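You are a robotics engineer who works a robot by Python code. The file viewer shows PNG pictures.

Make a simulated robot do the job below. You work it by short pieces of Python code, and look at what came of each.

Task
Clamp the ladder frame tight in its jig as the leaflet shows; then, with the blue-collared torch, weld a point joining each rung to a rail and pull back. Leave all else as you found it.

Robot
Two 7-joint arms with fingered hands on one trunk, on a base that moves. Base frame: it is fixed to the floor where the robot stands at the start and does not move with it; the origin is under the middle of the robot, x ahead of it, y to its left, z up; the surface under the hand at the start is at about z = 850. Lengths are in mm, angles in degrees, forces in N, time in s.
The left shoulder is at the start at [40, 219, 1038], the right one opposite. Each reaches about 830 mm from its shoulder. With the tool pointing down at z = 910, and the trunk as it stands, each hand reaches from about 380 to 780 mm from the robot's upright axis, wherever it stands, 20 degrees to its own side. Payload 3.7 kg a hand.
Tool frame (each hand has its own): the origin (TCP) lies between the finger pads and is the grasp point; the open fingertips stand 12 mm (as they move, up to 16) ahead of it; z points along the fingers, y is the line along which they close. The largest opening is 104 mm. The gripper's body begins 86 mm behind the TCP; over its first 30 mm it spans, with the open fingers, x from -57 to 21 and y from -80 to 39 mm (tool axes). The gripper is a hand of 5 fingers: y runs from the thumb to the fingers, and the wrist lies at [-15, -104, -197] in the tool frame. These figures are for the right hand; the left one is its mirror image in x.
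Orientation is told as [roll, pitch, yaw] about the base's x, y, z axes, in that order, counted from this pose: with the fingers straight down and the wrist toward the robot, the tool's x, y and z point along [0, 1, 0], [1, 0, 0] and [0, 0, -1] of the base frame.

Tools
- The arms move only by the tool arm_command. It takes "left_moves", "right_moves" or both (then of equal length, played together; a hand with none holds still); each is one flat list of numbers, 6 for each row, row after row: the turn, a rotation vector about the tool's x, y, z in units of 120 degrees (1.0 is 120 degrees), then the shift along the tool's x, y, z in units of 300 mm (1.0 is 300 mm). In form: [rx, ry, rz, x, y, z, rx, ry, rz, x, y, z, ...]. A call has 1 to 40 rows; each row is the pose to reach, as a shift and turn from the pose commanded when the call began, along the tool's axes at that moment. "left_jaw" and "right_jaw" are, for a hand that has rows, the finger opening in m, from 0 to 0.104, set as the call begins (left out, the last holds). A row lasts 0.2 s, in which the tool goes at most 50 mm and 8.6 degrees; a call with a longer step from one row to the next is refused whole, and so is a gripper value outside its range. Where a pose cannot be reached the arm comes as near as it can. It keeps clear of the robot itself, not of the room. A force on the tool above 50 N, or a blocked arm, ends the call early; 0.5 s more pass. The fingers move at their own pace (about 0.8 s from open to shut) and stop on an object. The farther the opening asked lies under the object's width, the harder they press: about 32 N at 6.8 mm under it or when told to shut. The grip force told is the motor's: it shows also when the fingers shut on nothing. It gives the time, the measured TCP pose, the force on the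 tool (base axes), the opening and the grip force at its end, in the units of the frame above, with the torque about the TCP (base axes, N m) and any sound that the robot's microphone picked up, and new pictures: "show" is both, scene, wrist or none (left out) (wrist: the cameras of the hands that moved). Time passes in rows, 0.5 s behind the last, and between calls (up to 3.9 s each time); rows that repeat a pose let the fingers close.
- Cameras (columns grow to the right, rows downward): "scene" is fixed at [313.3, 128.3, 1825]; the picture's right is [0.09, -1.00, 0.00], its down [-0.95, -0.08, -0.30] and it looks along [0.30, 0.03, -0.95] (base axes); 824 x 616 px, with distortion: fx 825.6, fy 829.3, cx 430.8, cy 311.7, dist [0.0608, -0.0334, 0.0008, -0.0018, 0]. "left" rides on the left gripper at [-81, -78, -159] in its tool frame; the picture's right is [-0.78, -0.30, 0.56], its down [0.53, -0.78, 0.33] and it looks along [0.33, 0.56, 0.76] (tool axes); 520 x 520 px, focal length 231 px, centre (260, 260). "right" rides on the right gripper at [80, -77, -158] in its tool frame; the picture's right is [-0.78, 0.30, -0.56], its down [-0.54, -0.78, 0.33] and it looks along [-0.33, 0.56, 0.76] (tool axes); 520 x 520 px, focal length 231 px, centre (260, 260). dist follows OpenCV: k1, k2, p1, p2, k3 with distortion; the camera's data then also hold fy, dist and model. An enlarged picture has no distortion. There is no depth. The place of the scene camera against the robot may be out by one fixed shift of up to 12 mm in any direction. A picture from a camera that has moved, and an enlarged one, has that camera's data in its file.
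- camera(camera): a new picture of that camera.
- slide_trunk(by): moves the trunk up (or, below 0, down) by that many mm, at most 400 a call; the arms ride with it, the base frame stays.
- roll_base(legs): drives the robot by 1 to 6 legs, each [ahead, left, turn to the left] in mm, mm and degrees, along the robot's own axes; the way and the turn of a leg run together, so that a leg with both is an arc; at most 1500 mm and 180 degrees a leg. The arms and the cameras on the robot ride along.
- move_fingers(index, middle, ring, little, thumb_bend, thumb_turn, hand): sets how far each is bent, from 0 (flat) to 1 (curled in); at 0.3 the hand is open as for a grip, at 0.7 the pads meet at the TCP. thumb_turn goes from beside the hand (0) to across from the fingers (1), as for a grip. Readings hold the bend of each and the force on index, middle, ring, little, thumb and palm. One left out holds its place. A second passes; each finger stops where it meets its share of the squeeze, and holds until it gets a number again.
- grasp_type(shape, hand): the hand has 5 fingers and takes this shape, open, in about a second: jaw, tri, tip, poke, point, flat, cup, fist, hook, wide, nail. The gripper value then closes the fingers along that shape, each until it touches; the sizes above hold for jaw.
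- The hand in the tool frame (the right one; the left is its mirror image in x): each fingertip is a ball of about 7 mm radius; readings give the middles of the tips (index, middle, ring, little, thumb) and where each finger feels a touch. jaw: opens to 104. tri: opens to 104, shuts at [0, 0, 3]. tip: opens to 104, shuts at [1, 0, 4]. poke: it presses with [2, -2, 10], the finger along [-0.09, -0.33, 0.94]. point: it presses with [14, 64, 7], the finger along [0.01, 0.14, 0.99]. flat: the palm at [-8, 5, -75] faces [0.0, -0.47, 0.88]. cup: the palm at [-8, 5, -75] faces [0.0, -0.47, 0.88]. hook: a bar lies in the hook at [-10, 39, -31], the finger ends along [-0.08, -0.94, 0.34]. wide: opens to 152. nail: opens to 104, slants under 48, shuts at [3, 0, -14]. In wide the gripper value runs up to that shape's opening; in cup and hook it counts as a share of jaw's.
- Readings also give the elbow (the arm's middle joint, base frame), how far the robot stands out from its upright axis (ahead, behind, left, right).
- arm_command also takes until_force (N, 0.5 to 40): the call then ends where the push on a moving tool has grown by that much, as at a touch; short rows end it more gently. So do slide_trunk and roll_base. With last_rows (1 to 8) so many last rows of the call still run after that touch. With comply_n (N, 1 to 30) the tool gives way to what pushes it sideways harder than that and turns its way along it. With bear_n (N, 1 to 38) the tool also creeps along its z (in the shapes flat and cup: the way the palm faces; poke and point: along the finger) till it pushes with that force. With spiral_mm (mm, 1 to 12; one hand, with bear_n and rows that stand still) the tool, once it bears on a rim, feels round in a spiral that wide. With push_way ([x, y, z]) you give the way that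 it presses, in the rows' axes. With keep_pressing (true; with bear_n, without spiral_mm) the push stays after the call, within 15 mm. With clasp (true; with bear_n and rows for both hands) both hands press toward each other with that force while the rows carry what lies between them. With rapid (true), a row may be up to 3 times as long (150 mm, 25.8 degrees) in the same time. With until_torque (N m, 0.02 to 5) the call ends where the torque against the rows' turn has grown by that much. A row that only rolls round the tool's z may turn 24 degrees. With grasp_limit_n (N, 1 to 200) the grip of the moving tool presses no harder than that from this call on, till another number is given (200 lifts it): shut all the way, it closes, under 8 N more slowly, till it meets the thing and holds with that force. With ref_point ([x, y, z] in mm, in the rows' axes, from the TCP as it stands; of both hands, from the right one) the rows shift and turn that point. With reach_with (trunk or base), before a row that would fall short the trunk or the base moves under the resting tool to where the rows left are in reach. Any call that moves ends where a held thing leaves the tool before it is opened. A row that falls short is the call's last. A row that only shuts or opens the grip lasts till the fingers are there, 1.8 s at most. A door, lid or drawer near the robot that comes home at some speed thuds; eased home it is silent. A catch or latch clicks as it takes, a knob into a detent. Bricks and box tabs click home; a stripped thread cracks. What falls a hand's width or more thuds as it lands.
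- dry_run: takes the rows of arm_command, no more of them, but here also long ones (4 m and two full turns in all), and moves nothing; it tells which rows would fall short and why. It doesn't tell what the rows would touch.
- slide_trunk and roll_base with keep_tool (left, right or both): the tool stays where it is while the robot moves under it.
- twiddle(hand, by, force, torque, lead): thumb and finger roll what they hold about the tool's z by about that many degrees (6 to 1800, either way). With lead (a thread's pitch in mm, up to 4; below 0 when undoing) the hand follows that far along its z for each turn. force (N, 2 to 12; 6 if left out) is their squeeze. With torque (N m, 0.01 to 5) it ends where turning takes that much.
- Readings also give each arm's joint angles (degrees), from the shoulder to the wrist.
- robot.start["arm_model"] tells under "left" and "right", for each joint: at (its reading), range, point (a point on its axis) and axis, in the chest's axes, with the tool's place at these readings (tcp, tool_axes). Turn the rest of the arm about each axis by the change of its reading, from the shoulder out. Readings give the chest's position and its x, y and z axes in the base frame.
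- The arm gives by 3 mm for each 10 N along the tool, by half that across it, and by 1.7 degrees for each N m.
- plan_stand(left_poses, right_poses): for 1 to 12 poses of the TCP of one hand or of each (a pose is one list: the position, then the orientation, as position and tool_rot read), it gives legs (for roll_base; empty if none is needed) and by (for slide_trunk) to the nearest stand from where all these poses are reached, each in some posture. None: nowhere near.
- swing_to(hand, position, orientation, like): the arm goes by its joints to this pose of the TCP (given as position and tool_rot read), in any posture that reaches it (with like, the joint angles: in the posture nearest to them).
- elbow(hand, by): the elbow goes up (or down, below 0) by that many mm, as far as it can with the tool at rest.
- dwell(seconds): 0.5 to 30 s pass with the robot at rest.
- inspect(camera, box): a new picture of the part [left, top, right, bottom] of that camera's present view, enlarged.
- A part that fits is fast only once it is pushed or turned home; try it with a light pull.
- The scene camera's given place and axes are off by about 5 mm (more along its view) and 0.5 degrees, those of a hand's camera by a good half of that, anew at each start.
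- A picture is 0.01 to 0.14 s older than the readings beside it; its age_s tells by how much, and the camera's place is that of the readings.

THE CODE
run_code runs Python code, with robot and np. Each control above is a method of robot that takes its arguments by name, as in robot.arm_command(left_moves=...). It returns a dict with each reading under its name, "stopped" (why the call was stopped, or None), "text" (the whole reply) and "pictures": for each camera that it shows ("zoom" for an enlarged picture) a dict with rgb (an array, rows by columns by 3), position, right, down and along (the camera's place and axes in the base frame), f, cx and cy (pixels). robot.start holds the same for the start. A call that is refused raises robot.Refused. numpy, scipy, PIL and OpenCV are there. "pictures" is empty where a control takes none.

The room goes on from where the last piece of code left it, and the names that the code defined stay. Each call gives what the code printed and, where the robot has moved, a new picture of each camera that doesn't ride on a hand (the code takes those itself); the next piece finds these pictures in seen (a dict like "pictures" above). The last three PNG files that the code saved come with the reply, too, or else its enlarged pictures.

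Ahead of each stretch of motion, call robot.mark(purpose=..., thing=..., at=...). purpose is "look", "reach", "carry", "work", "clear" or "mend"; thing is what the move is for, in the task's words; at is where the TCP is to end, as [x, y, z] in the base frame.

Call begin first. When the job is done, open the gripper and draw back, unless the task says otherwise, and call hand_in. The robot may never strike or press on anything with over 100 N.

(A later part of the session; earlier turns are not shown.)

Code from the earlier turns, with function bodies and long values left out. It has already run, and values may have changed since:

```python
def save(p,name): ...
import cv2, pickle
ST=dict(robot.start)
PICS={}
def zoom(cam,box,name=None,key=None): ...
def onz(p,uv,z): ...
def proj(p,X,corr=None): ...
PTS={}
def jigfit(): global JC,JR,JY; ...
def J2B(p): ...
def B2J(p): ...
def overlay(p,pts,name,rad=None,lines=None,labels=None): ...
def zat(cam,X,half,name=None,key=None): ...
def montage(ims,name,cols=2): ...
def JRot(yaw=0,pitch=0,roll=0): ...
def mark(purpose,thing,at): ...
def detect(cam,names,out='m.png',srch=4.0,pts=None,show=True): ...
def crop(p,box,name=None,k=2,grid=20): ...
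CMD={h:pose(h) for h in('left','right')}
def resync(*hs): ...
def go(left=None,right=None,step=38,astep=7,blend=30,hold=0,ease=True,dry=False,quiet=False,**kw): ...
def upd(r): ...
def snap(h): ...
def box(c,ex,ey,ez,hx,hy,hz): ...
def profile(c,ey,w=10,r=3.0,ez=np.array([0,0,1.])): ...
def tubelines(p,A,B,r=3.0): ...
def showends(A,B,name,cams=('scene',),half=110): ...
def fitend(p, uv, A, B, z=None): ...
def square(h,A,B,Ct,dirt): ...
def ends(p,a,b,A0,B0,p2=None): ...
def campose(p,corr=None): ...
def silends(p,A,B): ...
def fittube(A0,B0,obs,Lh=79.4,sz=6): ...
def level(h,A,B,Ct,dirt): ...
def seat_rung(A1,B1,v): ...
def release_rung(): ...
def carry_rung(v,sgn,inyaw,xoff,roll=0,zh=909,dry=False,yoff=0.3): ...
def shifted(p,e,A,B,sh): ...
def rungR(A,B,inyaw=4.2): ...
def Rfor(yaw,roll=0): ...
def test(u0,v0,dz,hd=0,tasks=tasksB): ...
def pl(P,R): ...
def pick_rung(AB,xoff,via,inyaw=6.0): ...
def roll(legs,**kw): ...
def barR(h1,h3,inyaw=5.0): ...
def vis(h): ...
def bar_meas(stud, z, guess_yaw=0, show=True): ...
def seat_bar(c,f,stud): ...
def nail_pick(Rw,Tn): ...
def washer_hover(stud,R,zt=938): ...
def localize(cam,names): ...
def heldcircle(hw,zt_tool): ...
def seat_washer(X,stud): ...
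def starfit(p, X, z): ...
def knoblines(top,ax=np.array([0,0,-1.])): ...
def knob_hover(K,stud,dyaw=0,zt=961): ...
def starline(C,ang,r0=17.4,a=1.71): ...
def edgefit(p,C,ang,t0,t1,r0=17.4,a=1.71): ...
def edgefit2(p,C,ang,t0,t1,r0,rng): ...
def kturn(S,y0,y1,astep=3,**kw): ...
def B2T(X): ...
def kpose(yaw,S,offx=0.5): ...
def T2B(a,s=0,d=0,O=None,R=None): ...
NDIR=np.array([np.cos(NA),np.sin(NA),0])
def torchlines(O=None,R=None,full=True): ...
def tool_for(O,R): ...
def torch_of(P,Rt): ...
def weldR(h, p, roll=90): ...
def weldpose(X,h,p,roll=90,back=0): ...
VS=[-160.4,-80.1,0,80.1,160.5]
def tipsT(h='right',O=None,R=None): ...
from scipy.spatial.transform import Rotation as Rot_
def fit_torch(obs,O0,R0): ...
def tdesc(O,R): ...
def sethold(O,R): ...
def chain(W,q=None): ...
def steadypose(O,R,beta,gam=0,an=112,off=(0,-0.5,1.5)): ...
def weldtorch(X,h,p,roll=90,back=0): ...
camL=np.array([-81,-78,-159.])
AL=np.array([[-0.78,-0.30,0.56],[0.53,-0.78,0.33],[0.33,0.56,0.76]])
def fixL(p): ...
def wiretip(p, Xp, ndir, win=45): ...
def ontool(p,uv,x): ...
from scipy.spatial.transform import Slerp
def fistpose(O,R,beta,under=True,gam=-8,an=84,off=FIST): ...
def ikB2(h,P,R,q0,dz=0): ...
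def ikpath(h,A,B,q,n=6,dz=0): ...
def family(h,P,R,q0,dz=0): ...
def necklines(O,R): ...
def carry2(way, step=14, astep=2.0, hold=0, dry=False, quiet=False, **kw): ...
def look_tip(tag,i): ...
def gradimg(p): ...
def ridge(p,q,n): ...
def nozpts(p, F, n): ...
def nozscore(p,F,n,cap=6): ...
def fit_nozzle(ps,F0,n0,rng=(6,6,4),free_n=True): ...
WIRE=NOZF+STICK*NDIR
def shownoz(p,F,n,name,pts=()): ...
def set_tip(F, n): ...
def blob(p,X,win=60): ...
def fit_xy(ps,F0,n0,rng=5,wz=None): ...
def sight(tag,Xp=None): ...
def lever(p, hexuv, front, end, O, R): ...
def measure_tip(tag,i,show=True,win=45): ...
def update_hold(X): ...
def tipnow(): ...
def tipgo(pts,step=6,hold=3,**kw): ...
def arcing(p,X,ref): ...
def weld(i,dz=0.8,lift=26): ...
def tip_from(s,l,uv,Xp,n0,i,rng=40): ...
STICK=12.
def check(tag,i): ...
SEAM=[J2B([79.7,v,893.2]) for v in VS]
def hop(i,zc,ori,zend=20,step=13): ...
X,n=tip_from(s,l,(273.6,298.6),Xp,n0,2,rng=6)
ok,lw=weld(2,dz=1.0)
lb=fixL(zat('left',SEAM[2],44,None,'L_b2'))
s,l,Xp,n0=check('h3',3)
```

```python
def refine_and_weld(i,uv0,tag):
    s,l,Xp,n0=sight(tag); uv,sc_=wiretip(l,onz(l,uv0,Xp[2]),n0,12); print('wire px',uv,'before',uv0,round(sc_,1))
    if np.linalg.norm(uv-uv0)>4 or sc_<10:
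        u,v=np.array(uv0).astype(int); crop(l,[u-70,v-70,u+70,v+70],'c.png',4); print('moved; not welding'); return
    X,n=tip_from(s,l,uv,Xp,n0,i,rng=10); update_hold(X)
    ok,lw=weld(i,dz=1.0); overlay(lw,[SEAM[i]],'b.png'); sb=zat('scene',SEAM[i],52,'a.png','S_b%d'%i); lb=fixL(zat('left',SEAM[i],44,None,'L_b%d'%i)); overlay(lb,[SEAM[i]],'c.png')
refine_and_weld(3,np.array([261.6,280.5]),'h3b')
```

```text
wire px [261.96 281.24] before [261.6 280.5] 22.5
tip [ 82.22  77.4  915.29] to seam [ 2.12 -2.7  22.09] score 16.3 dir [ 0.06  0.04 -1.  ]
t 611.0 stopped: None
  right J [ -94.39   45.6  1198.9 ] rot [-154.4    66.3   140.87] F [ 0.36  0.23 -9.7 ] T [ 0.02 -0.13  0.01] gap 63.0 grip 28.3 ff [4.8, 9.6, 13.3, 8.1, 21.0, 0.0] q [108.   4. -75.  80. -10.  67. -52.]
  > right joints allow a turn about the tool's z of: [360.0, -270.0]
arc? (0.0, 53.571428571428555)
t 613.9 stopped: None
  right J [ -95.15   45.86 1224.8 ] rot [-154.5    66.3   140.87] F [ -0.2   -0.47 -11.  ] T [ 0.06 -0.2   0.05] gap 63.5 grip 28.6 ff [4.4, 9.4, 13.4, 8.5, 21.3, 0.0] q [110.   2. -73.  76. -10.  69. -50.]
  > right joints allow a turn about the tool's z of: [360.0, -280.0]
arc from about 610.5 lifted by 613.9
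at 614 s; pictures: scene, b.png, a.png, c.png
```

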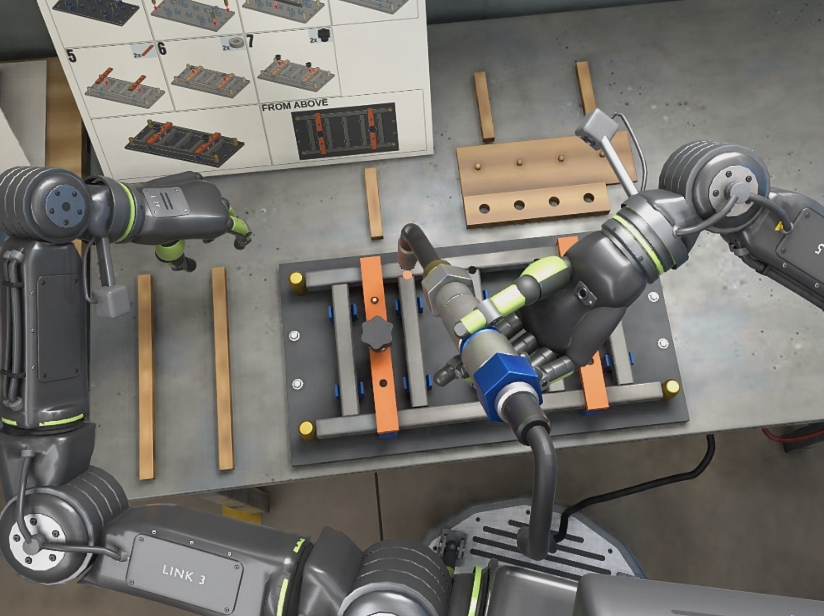

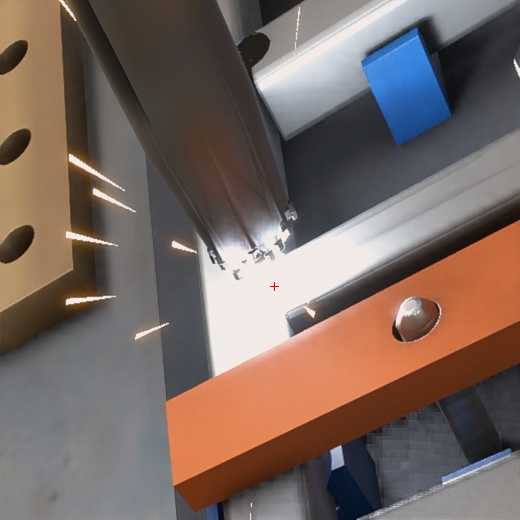

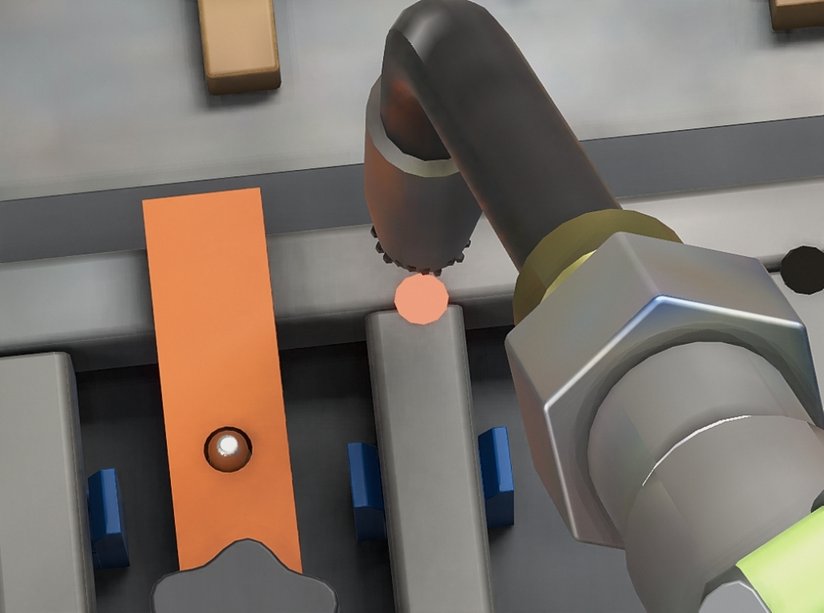

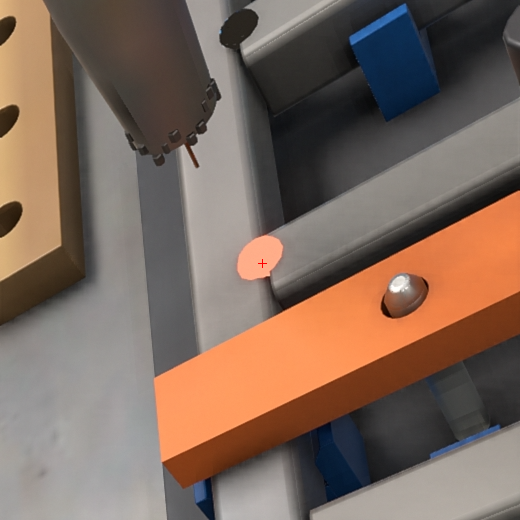

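```python
B=weldpose(SEAM[4]+[0,0,20],19,44,95); print(ikpath('right',CMD['right'],B,np.array(ST['right_joint angles']),3))
d=go(right=[(B[0]+[0,0,20],B[1]),B],dry=True)
if 'every row is in reach' in d['text']:
    r=hop(4,934,(19,44,95))
    s,l,Xp,n0=check('h4',4)
```

```text
(array([111.,  -8., -77.,  67.,  -5.,  68., -57.]), 0, 15, array([-143.46, -326.72, 1141.56]))
4 rows; every row is in reach
right fingertips at the last pose, as now bent (base frame): [[452.0, 188.0, 1156.0], [452.0, 168.0, 1208.0], [442.0, 152.0, 1212.0], [462.0, 126.0, 1221.0], [478.0, 171.0, 1228.0]]
t 616.5 stopped: None
  right J [ -87.2   102.84 1218.5 ] rot [-158.5    63.    139.47] F [  0.29  -0.57 -10.7 ] T [ 0.11 -0.21  0.03] gap 63.6 grip 28.2 ff [4.3, 9.2, 13.4, 9.0, 21.2, 0.0] q [114.  -7. -81.  68.   1.  68. -60.]
  > right joints allow a turn about the tool's z of: [40.0, -220.0]
[[12.3, 46.2, -39.1], [-14.3, 14.1, 4.1], [-31.4, 10.4, 1.7], [-33.4, -8.8, -18.9], [0.1, -10.8, -3.4]]
expected wire px [279.22 294.8 ]
at 617 s; pictures: scene, a.png, b.png, c.png
```

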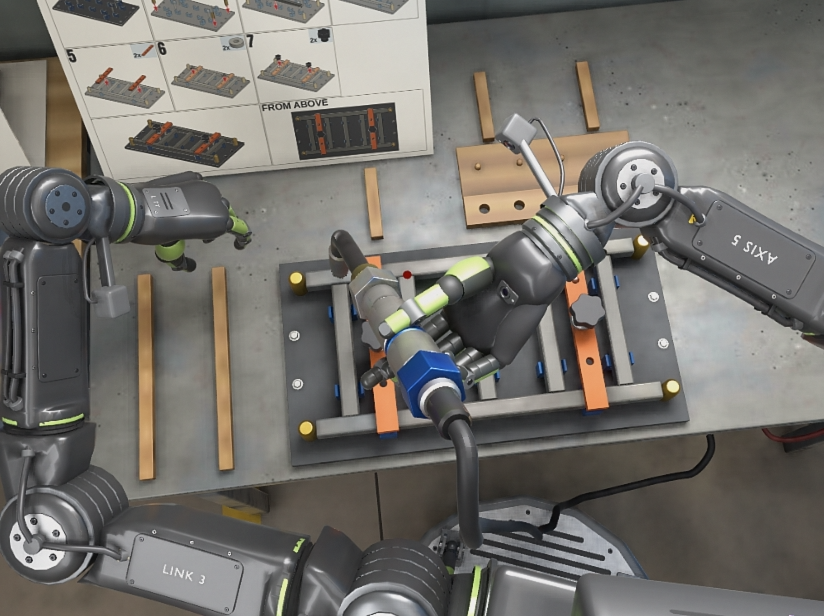

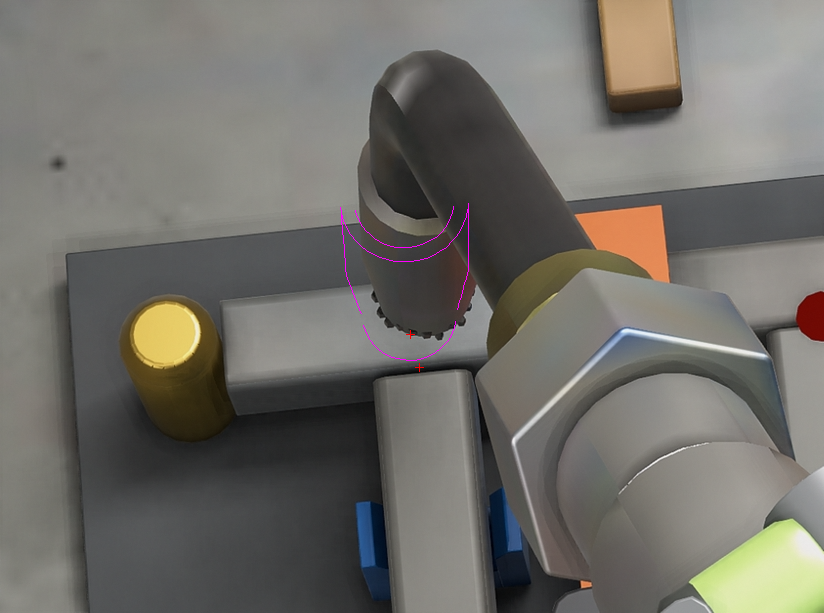

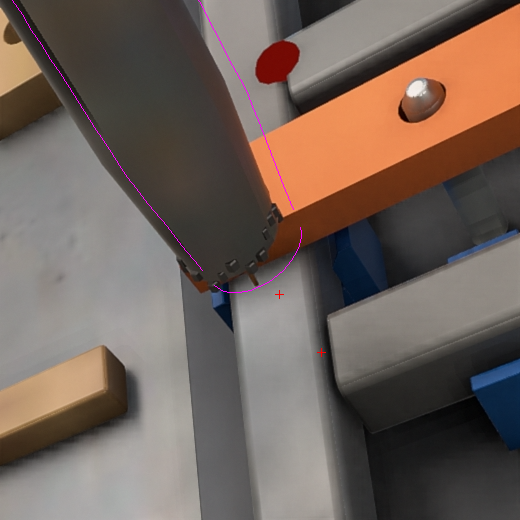

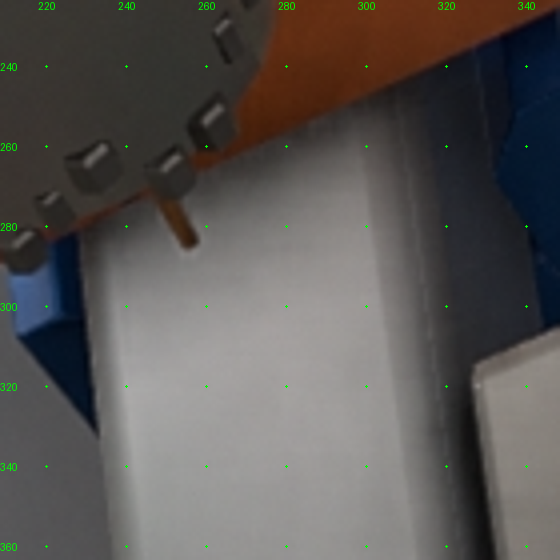

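```python
s2,l2,Xp,n0=sight('h4b'); g=lambda p:cv2.cvtColor(p['rgb'].astype(np.uint8),cv2.COLOR_RGB2GRAY)
m=cv2.matchTemplate(g(l2)[215:315,195:295],g(l)[240:290,220:270],cv2.TM_CCOEFF_NORMED); j,i_=np.unravel_index(m.argmax(),m.shape); sh=np.array([i_-25,j-25]); print('shift',sh,m.max())
if np.abs(sh).max()<=3:
    SEAM[4]=J2B([79.3,VS[4],893.2])
    X,n=tip_from(s2,l2,np.array([256.5,285.2])+sh,Xp,n0,4,rng=10); update_hold(X)
    ok,lw=weld(4,dz=1.0,lift=40); overlay(lw,[SEAM[4]],'b.png'); sb=zat('scene',SEAM[4],52,'a.png','S_b4'); lb=fixL(zat('left',SEAM[4],44,None,'L_b4')); overlay(lb,[SEAM[4]],'c.png')
```

```text
shift [0 0] 0.9989564
tip [ 83.16 157.64 915.01] to seam [ 3.86 -2.86 21.81] score 15.8 dir [ 0.05  0.09 -0.99]
t 618.9 stopped: None
  right J [ -89.79  107.06 1198.6 ] rot [-158.4    63.    139.57] F [  0.9   -0.09 -10.7 ] T [ 0.07 -0.17  0.05] gap 63.6 grip 28.2 ff [4.6, 9.2, 13.3, 8.6, 21.0, 0.0] q [114.  -6. -85.  71.   5.  65. -64.]
  > right joints allow a turn about the tool's z of: [40.0, -220.0]
arc? (0.5357142857142857, 77.44345238095238)
t 621.7 stopped: None
  right J [ -90.48  106.7  1238.5 ] rot [-158.3    63.1   139.57] F [  0.5   -1.02 -11.2 ] T [ 0.07 -0.15  0.04] gap 63.6 grip 27.8 ff [4.6, 9.1, 13.4, 8.8, 20.9, 0.0] q [118.  -7. -82.  65.   6.  69. -60.]
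  > right joints allow a turn about the tool's z of: [30.0, -210.0]
arc from about 618.4 lifted by 621.7
at 623 s; pictures: scene, b.png, a.png, c.png
```

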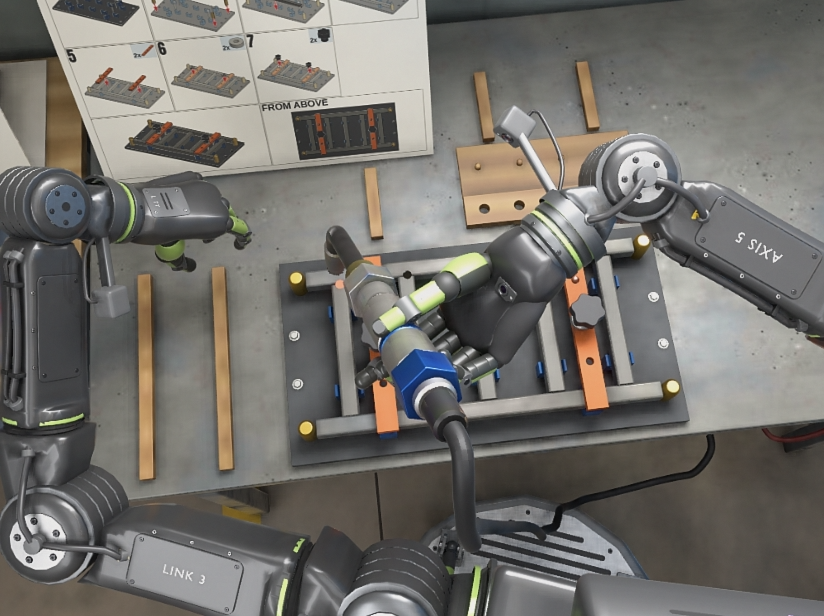

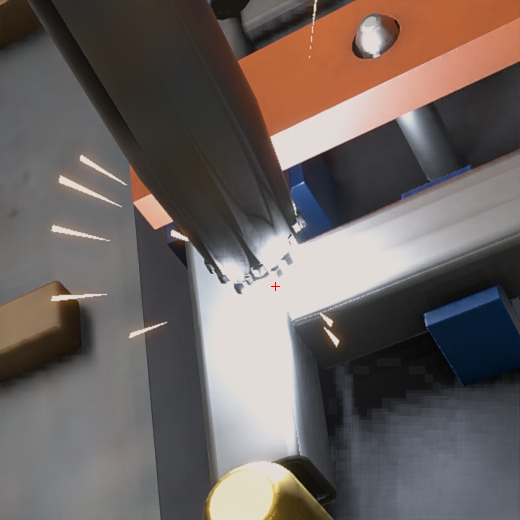

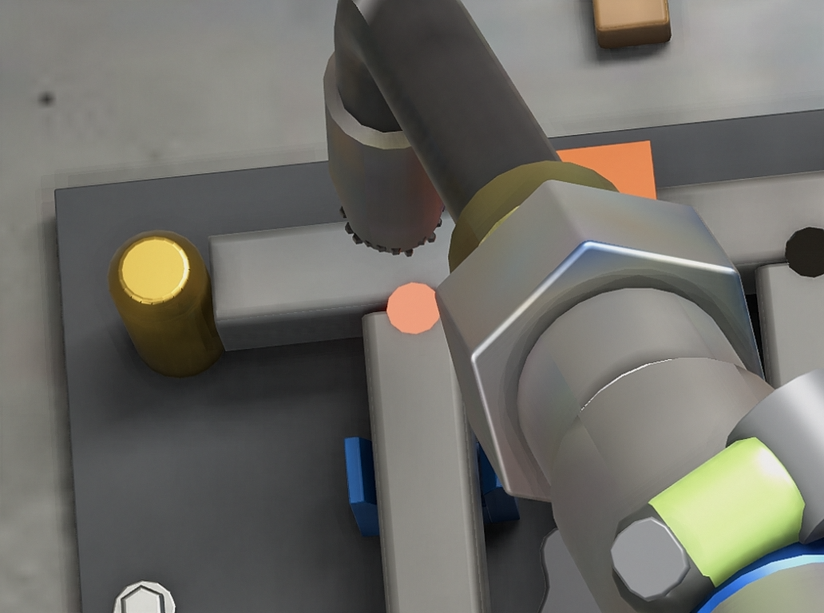

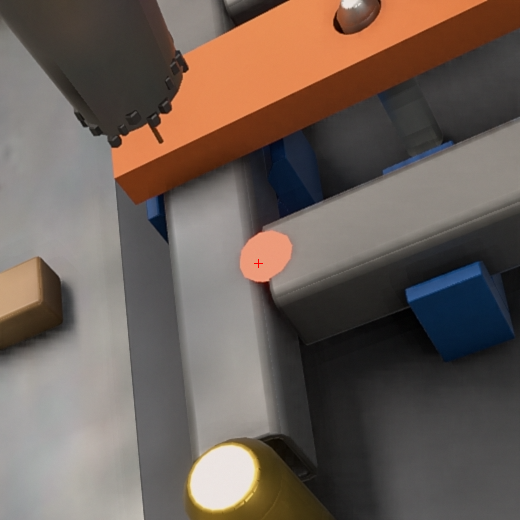

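```python
for i,key in enumerate(('S_p0','S_b1','S_b2','S_b3','S_b4')):
    p=PICS[key]; c,rr_=blob(p,SEAM[i],50); X=onz(p,c,893.7); print(i,'bead centre',B2J(X),'radii',np.round(rr_,1))
for i,key in enumerate(('L_p0','L_b1','L_b2','L_b3','L_b4')):
    p=PICS[key]
    if i: c,rr_=blob(p,SEAM[i],30); print(i,'left',B2J(onz(p,c,893.7)))
save(snap('right'),'a.png'); hd_=zoom('scene',[520,440,824,616],'b.png','S_head'); PICS['R_head']=snap('right')
FJ=J2B([-79.6,VS[0],893.2]); q0=np.array(ST['right_joint angles']); qm=ikpath('right',CMD['right'],weldpose(J2B([60,-60,975]),0,48,90),q0,4)[0]
for h,p_,ro in((0,46,90),(0,60,90),(-15,60,90),(15,60,90),(0,68,90),(15,55,100),(30,55,110),(10,64,100)):
    B=weldpose(FJ,h,p_,ro); O,R=torch_of(*B); res=ikpath('right',weldpose(J2B([60,-60,975]),0,48,90),B,qm,4)
    print((h,p_,ro),res[0],res[1],res[2],'tcp',np.round(B2J(B[0])),'hose end',np.round(B2J(O-210*R[:,0])),'wrist',np.round(B2J(B[0]+B[1]@np.array([-15,-104,-197.]))),'noz',np.round(JR.T@R@NDIR,2))
```

```text
0 bead centre [  83.46 -161.6   893.7 ] radii [4.7 5.1]
1 bead centre [ 79.32 -80.4  893.7 ] radii [5.2 5.6]
2 bead centre [ 78.81  -0.52 893.7 ] radii [5.  5.3]
3 bead centre [ 81.31  78.21 893.7 ] radii [5.  5.4]
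4 bead centre [ 78.19 159.67 893.7 ] radii [5.1 5.2]
1 left [ 78.89 -80.59 893.7 ]
2 left [ 78.32  -0.38 893.7 ]
3 left [ 80.66  78.36 893.7 ]
4 left [ 78.14 160.06 893.7 ]
(0, 46, 90) [ 93.  49. -47. 124. -11.  63. -25.] 0 20 tcp [-245. -153. 1205.] hose end [-333. -160. 1285.] wrist [-199. -370. 1227.] noz [ 0.04  0.   -1.  ]
(0, 60, 90) [ 97.  39. -54. 106. -10.  70. -19.] 0 38 tcp [-165. -153. 1236.] hose end [-231. -160. 1335.] wrist [-115. -370. 1246.] noz [-0.2   0.   -0.98]
(-15, 60, 90) [ 97.  43. -51. 116. -23.  53.  -5.] 0 28 tcp [-160. -131. 1236.] hose end [-226. -121. 1335.] wrist [-168. -354. 1246.] noz [-0.2   0.05 -0.98]
(15, 60, 90) [ 97.  33. -56.  94.  -4.  87. -26.] 0 28 tcp [-164. -175. 1236.] hose end [-226. -200. 1335.] wrist [ -59. -372. 1246.] noz [-0.2  -0.05 -0.98]
(0, 68, 90) [ 98.  34. -57.  95.  -9.  74. -16.] 0 41 tcp [-117. -153. 1244.] hose end [-168. -160. 1352.] wrist [ -65. -370. 1247.] noz [-0.34  0.   -0.94]
(15, 55, 100) [ 90.  44. -51. 106.  -4.  77. -30.] 0 38 tcp [-188. -199. 1227.] hose end [-260. -225. 1319.] wrist [-114. -409. 1219.] noz [-0.13  0.08 -0.99]
(30, 55, 110) [ 85.  41. -48.  97.  -0.  88. -32.] 0 27 tcp [-168. -242. 1225.] hose end [-232. -284. 1317.] wrist [ -70. -440. 1195.] noz [-0.19  0.16 -0.97]
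(10, 64, 100) [ 93.  39. -54. 100.  -6.  74. -21.] 0 41 tcp [-139. -180. 1241.] hose end [-197. -197. 1344.] wrist [ -84. -396. 1230.] noz [-0.28  0.07 -0.96]
at 623 s; pictures: a.png, b.png
```

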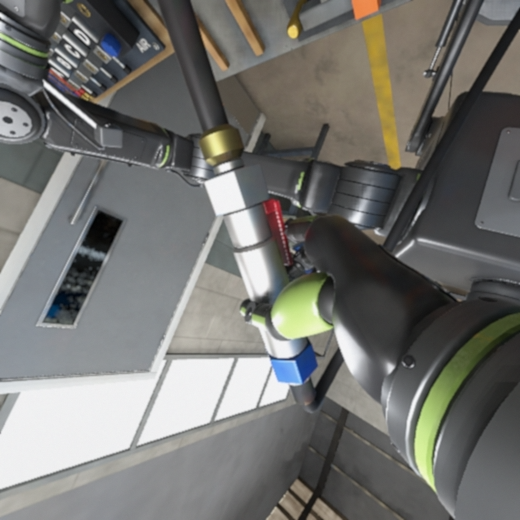

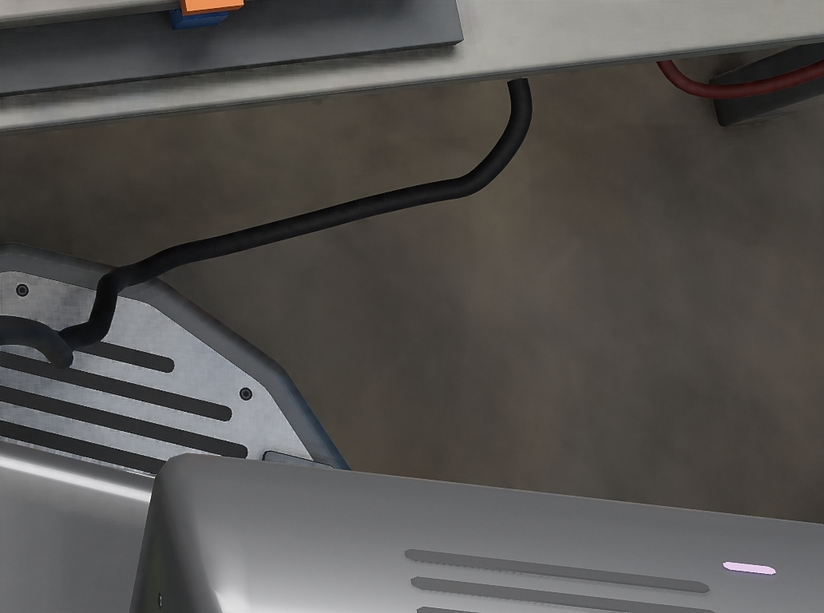

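```python
SEAM.append(J2B([-79.9,VS[0],893.2]))
p0=zat('scene',SEAM[5],52,None,'J5_s0'); overlay(p0,[SEAM[5]],'a.png')
resync('left'); LP2=(J2B([-10,240,990]),JRot(-78,0)); P,Rt=LP2
for X in (SEAM[5],SEAM[5]+[0,0,30],PTS['bRf'],PTS['pFR'],PTS['bLf'],PTS['pFL']):
    x=AL@(Rt.T@(X-P)-camL); print(np.round(260+231*x[:2]/x[2]),end=' ')
WR=[weldpose(J2B([76,150,975]),17,45,95)+(25,),weldpose(J2B([30,0,985]),10,52,94)+(40,),weldpose(J2B([-72,-150,978]),8,62,94)+(25,),weldpose(SEAM[5]+[0,0,32],8,62,94)]
WL=[(J2B([90,290,985]),JRot(-72,0),25),LP2]
print(); chain(WR); d=go(left=WL,right=WR,step=20,astep=2.2,dry=True)
```

```text
[294.  93.] [286.  78.] [281. 111.] [291.  72.] [313. 216.] [371. 270.] 
  tcp [ -87.   99. 1284.] q [118.  -9. -75.  58.  -0.  72. -51.] err 0.0 margin 14 elbow [-159. -312. 1176.] hose [-171.   66. 1362.]
  tcp [-100.  -22. 1312.] q [113.  10. -65.  75.  -7.  72. -33.] err 0.0 margin 33 elbow [-182. -420. 1158.] hose [-177.  -43. 1401.]
  tcp [-145. -159. 1323.] q [107.  29. -54.  85.  -4.  80. -15.] err 0.0 margin 35 elbow [-233. -510. 1119.] hose [-206. -175. 1424.]
  tcp [-153. -170. 1270.] q [ 99.  35. -53.  95.  -6.  77. -18.] err 0.0 margin 38 elbow [-246. -533. 1079.] hose [-214. -186. 1372.]
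20 rows; every row is in reach
left fingertips at the last pose, as now bent (base frame): [[533.0, 291.0, 984.0], [528.0, 325.0, 1035.0], [541.0, 335.0, 1043.0], [550.0, 341.0, 1049.0], [508.0, 347.0, 985.0]]
right fingertips at the last pose, as now bent (base frame): [[430.0, -94.0, 1214.0], [441.0, -109.0, 1267.0], [431.0, -122.0, 1276.0], [448.0, -150.0, 1283.0], [472.0, -108.0, 1278.0]]
at 623 s; pictures: scene, a.png
```

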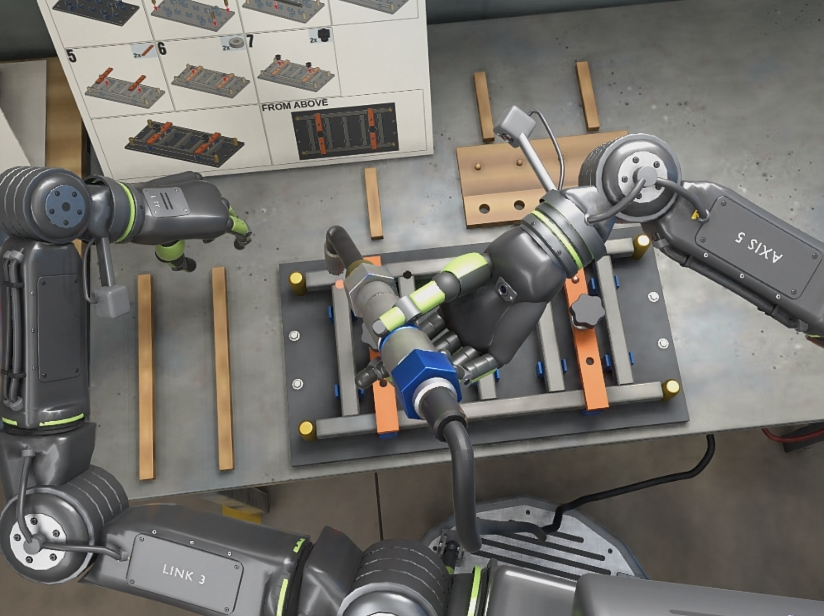

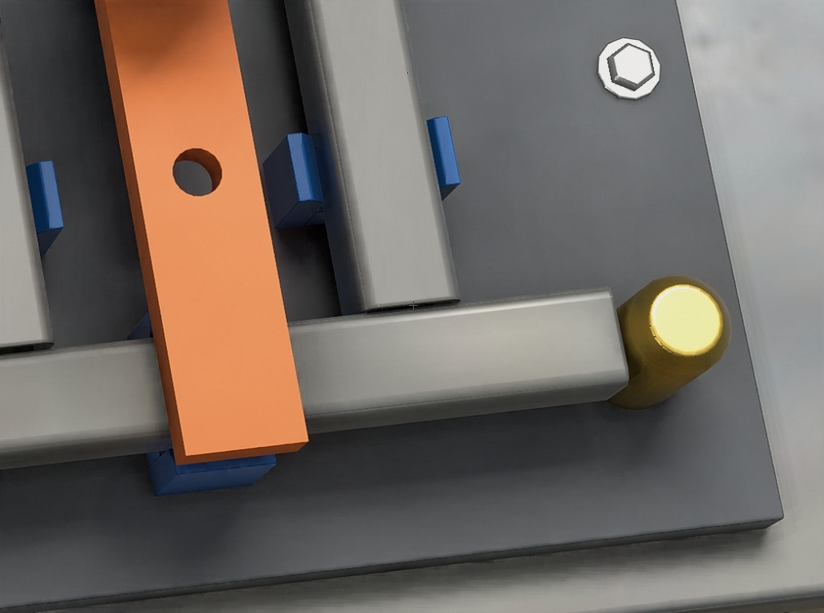

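```python
WR[-1]=weldpose(SEAM[5]+[0,0,42],8,62,94)
mark('mend','rung',WR[-1][0])
r=go(left=WL,right=WR,step=20,astep=2.2,hold=4); print(ST['right_touch'],ST['right_bend'])
```

```text
t 627.9 stopped: None
  left J [ -9.77 237.43 988.4 ] rot [  0.     0.4  -77.93] F [ 0.69 -0.14 -0.1 ] T [-0.03 -0.   -0.02] gap 43.9 grip 0.0 ff [0.0, 0.1, 0.0, 0.0, 0.0, 0.0] q [ 128.  103.  -87.  110.  124. -103.  -36.]
  right J [-153.77 -168.17 1279.7 ] rot [-133.3    50.8   151.07] F [  0.26   0.25 -10.3 ] T [ 0.05 -0.24  0.01] gap 63.4 grip 26.1 ff [3.6, 9.6, 12.9, 8.4, 18.5, 0.0] q [123.  41. -86.  94.  16.  79. -38.]
  > left joints allow a turn about the tool's z of: [40.0, -100.0]
  > right joints allow a turn about the tool's z of: [360.0, -310.0]
  > heard: click
[[14.3, 44.5, -40.3], [-13.7, 12.6, 3.6], [-30.8, 10.1, 2.4], [-33.1, -8.2, -18.9], [0.7, -10.9, -2.2]] [0.24, 0.61, 0.63, 0.78, 0.66, 1.0]
at 628 s; pictures: scene
```

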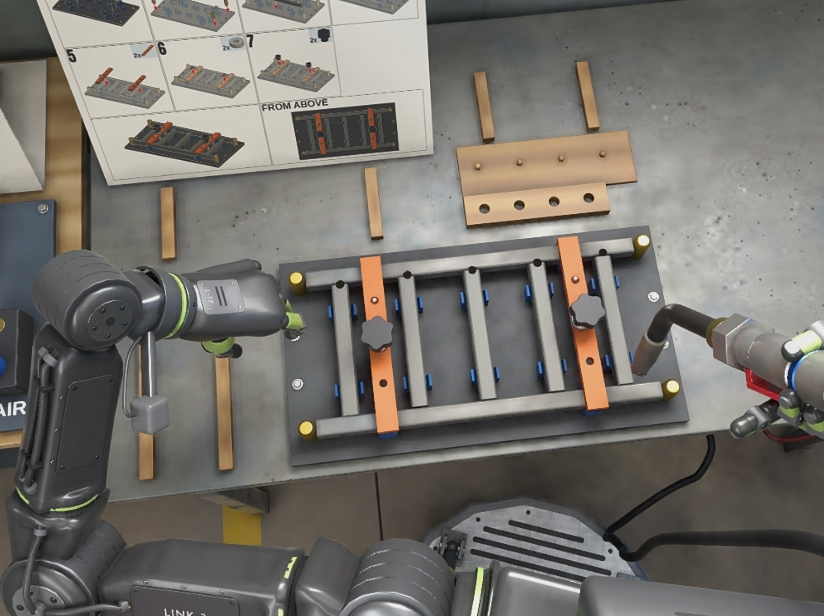

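```python
ims=detect('scene',['pFL','bLf','bRf','pFR'],None)
ims+=detect('left',['pFR','pFL','bLf','bRf'],None); montage(ims,'d.png',4)
LREF=snap('left')
s,l,Xp,n0=sight('h5'); shownoz(s,Xp-STICK*n0,n0,'a.png',[SEAM[5]]); shownoz(l,Xp-STICK*n0,n0,'b.png',[SEAM[5]])
```

```text
at 631 s; pictures: d.png, a.png, b.png
```

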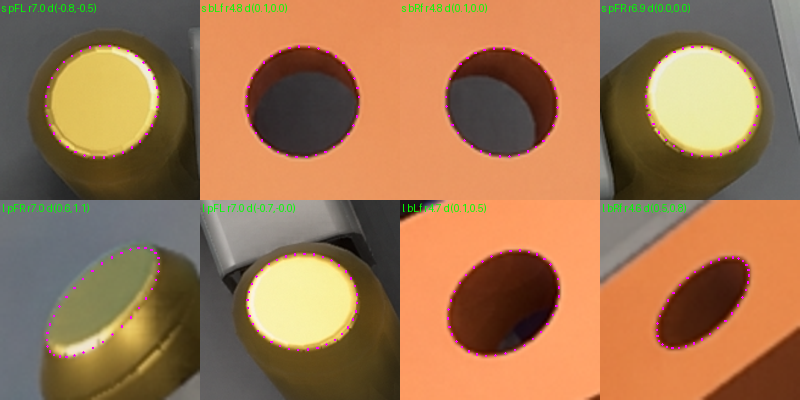

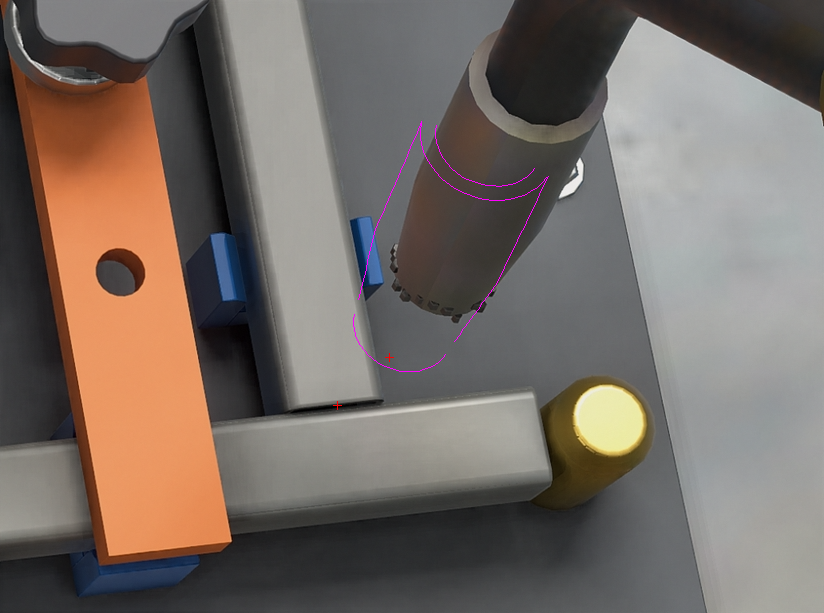

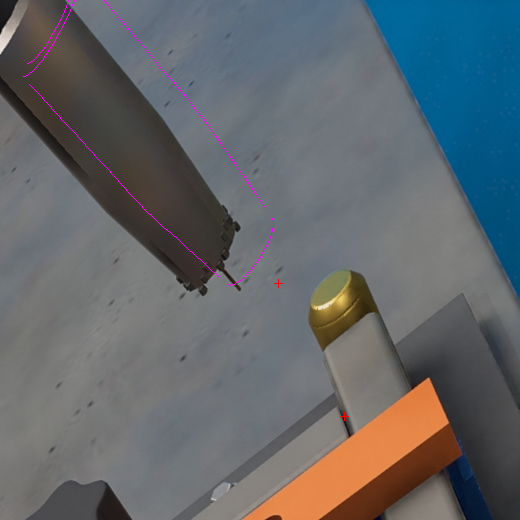

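```python
print(ST['right_bend'], ST['right_finger forces'], ST.get('heard'))
mark('work','blue-collared torch',CMD['right'][0])
ST.pop('heard',None)
r=upd(robot.move_fingers(hand='right',index=0.36,thumb_bend=0.80))
print(r.get('heard'), r['right_bend'], r['right_finger forces'], r.get('right_touch'))
s,l,Xp,n0=check('h6',5)
```

```text
[0.24, 0.61, 0.63, 0.78, 0.66, 1.0] [3.6, 9.6, 12.9, 8.4, 18.5, 0.0] click
click [0.28, 0.62, 0.63, 0.77, 0.68, 1.0] [5.2, 9.4, 11.1, 13.3, 20.5, 0.1] [[12.9, 37.8, -39.5], [-14.2, 11.7, 4.0], [-30.8, 10.5, 2.9], [-35.9, -6.1, -17.5], [0.2, -15.3, -6.1]]
expected wire px [278.3  283.65]
at 632 s; pictures: scene, a.png, b.png, c.png
```

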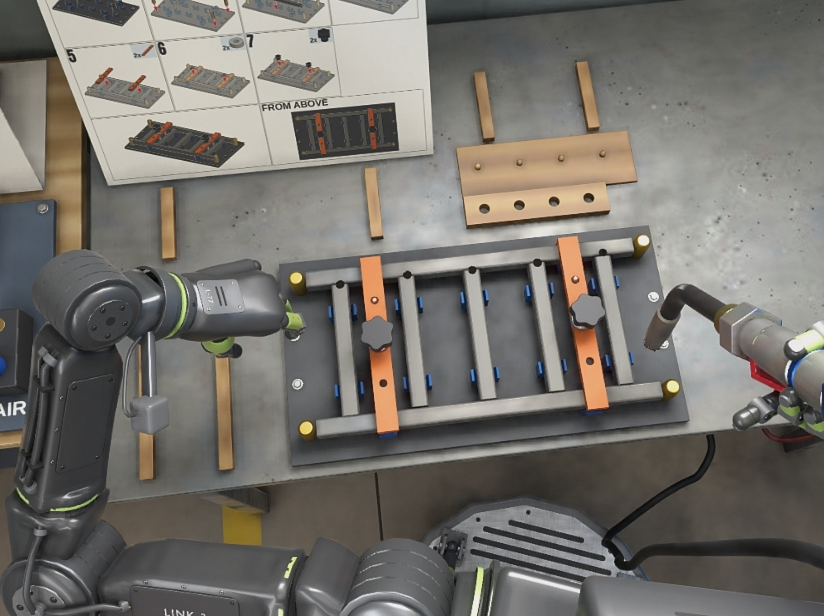

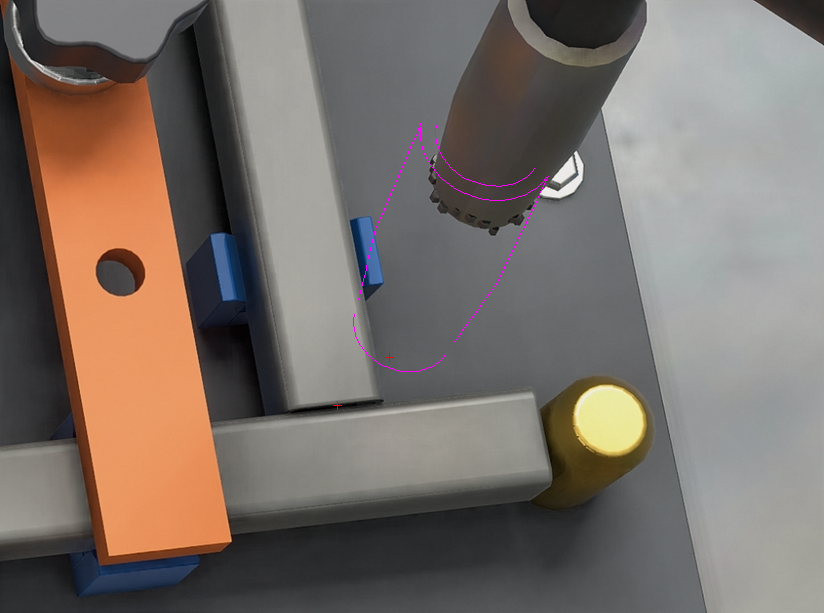

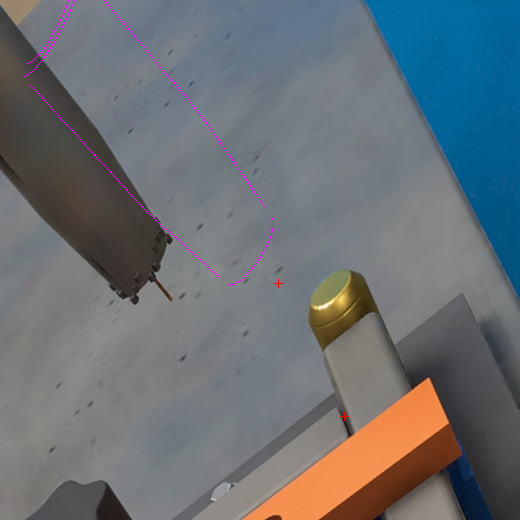

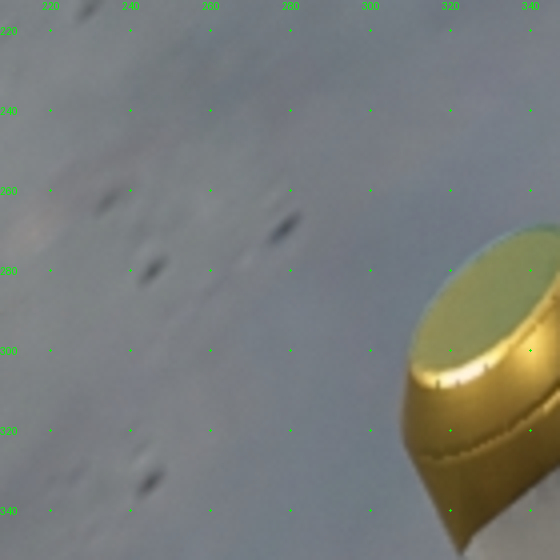

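```python
Xg=Xp+JR@np.array([30,-20,0])
s,l,Xp2,n0=sight('h7',Xg)
u,v=proj(l,Xg).astype(int); print(u,v)
save(l['rgb'],'a.png') if False else None
crop(l,[u-90,v-90,u+90,v+90],'c.png',4)
shownoz(s,Xg-STICK*n0,n0,'a.png',[SEAM[5]]); shownoz(l,Xg-STICK*n0,n0,'b.png',[SEAM[5]])
```

```text
280 282
at 632 s; pictures: c.png, a.png, b.png
```

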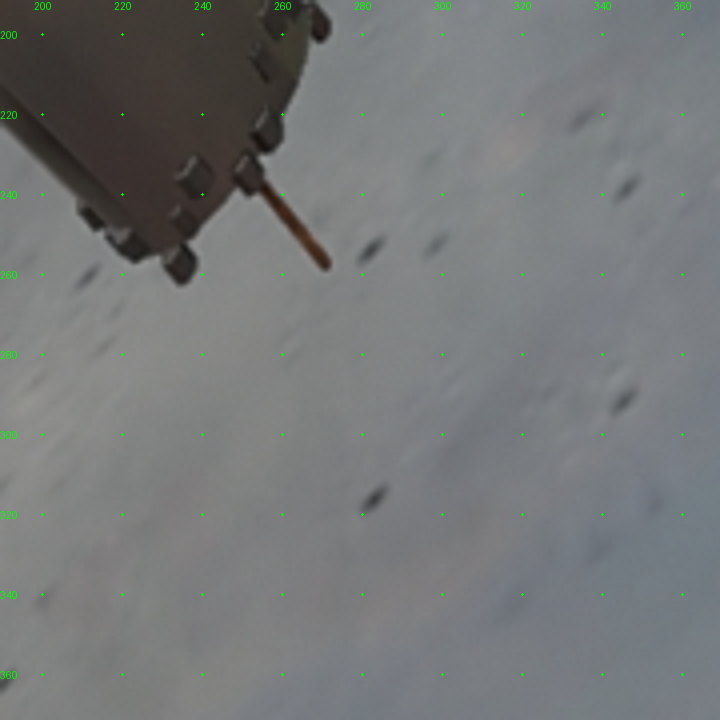

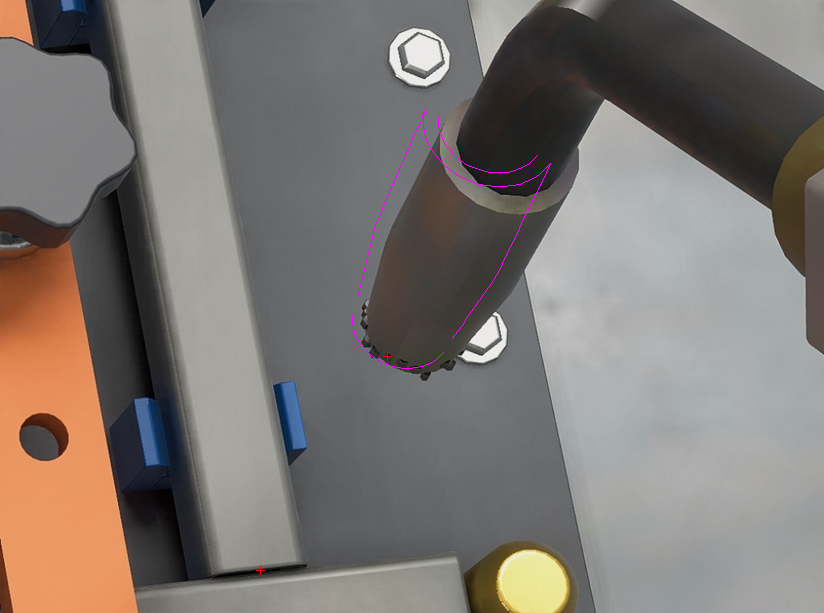

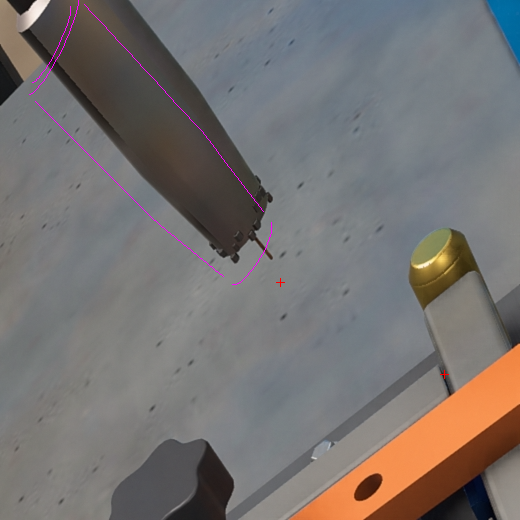

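```python
X,n=tip_from(s,l,(271.3,258.5),Xg,n0,5,rng=25)
X,n=tip_from(s,l,(271.3,258.5),X,n,5,rng=8)
print('model dir',np.round(JR.T@n0,2))
```

```text
tip [ -51.17 -179.81  942.14] to seam [ 28.73 -19.41  48.94] score 20.8 dir [-0.17  0.01 -0.99]
tip [ -51.17 -179.81  942.14] to seam [ 28.73 -19.41  48.94] score 20.8 dir [-0.17  0.01 -0.99]
model dir [-0.24  0.01 -0.97]
at 632 s; pictures: a.png, b.png
```

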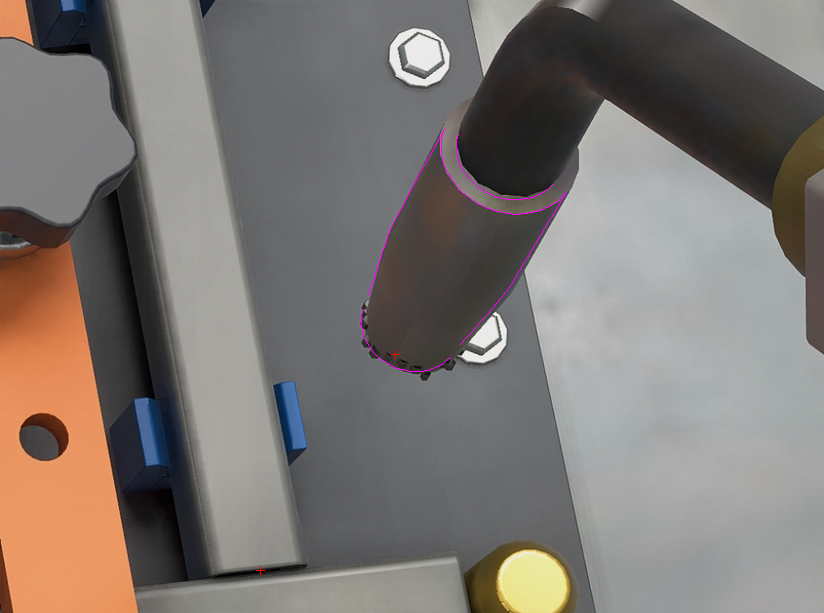

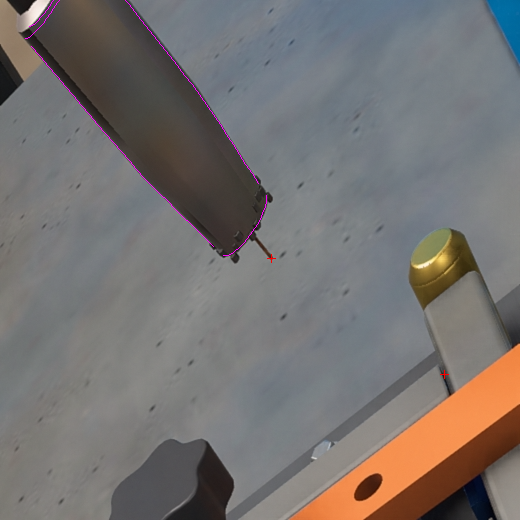

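```python
update_hold(X)
ST.pop('heard',None)
mark('carry','blue-collared torch',CMD['right'][0]+SEAM[5]+[0,0,16]-tipnow())
r=tipgo([SEAM[5]+JR@np.array([4,-3,28]),SEAM[5]+[0,0,16]],step=6,hold=4)
print(r.get('heard'), r['right_bend'], r['right_finger forces'])
s,l,Xp,n0=check('h8',5)
```

```text
t 634.8 stopped: None
  right J [-181.84 -149.01 1247.8 ] rot [-133.1    50.1   151.27] F [ 0.04 -0.31 -9.5 ] T [0.1  0.06 0.06] gap 57.5 grip 30.5 ff [7.5, 8.3, 10.2, 11.8, 22.7, 0.1] q [121.  44. -85. 106.  16.  72. -40.]
  > right joints allow a turn about the tool's z of: [180.0, -110.0]
None [0.29, 0.63, 0.64, 0.78, 0.68, 1.0] [7.5, 8.3, 10.2, 11.8, 22.7, 0.1]
expected wire px [278.92 279.65]
at 635 s; pictures: scene, a.png, b.png, c.png
```

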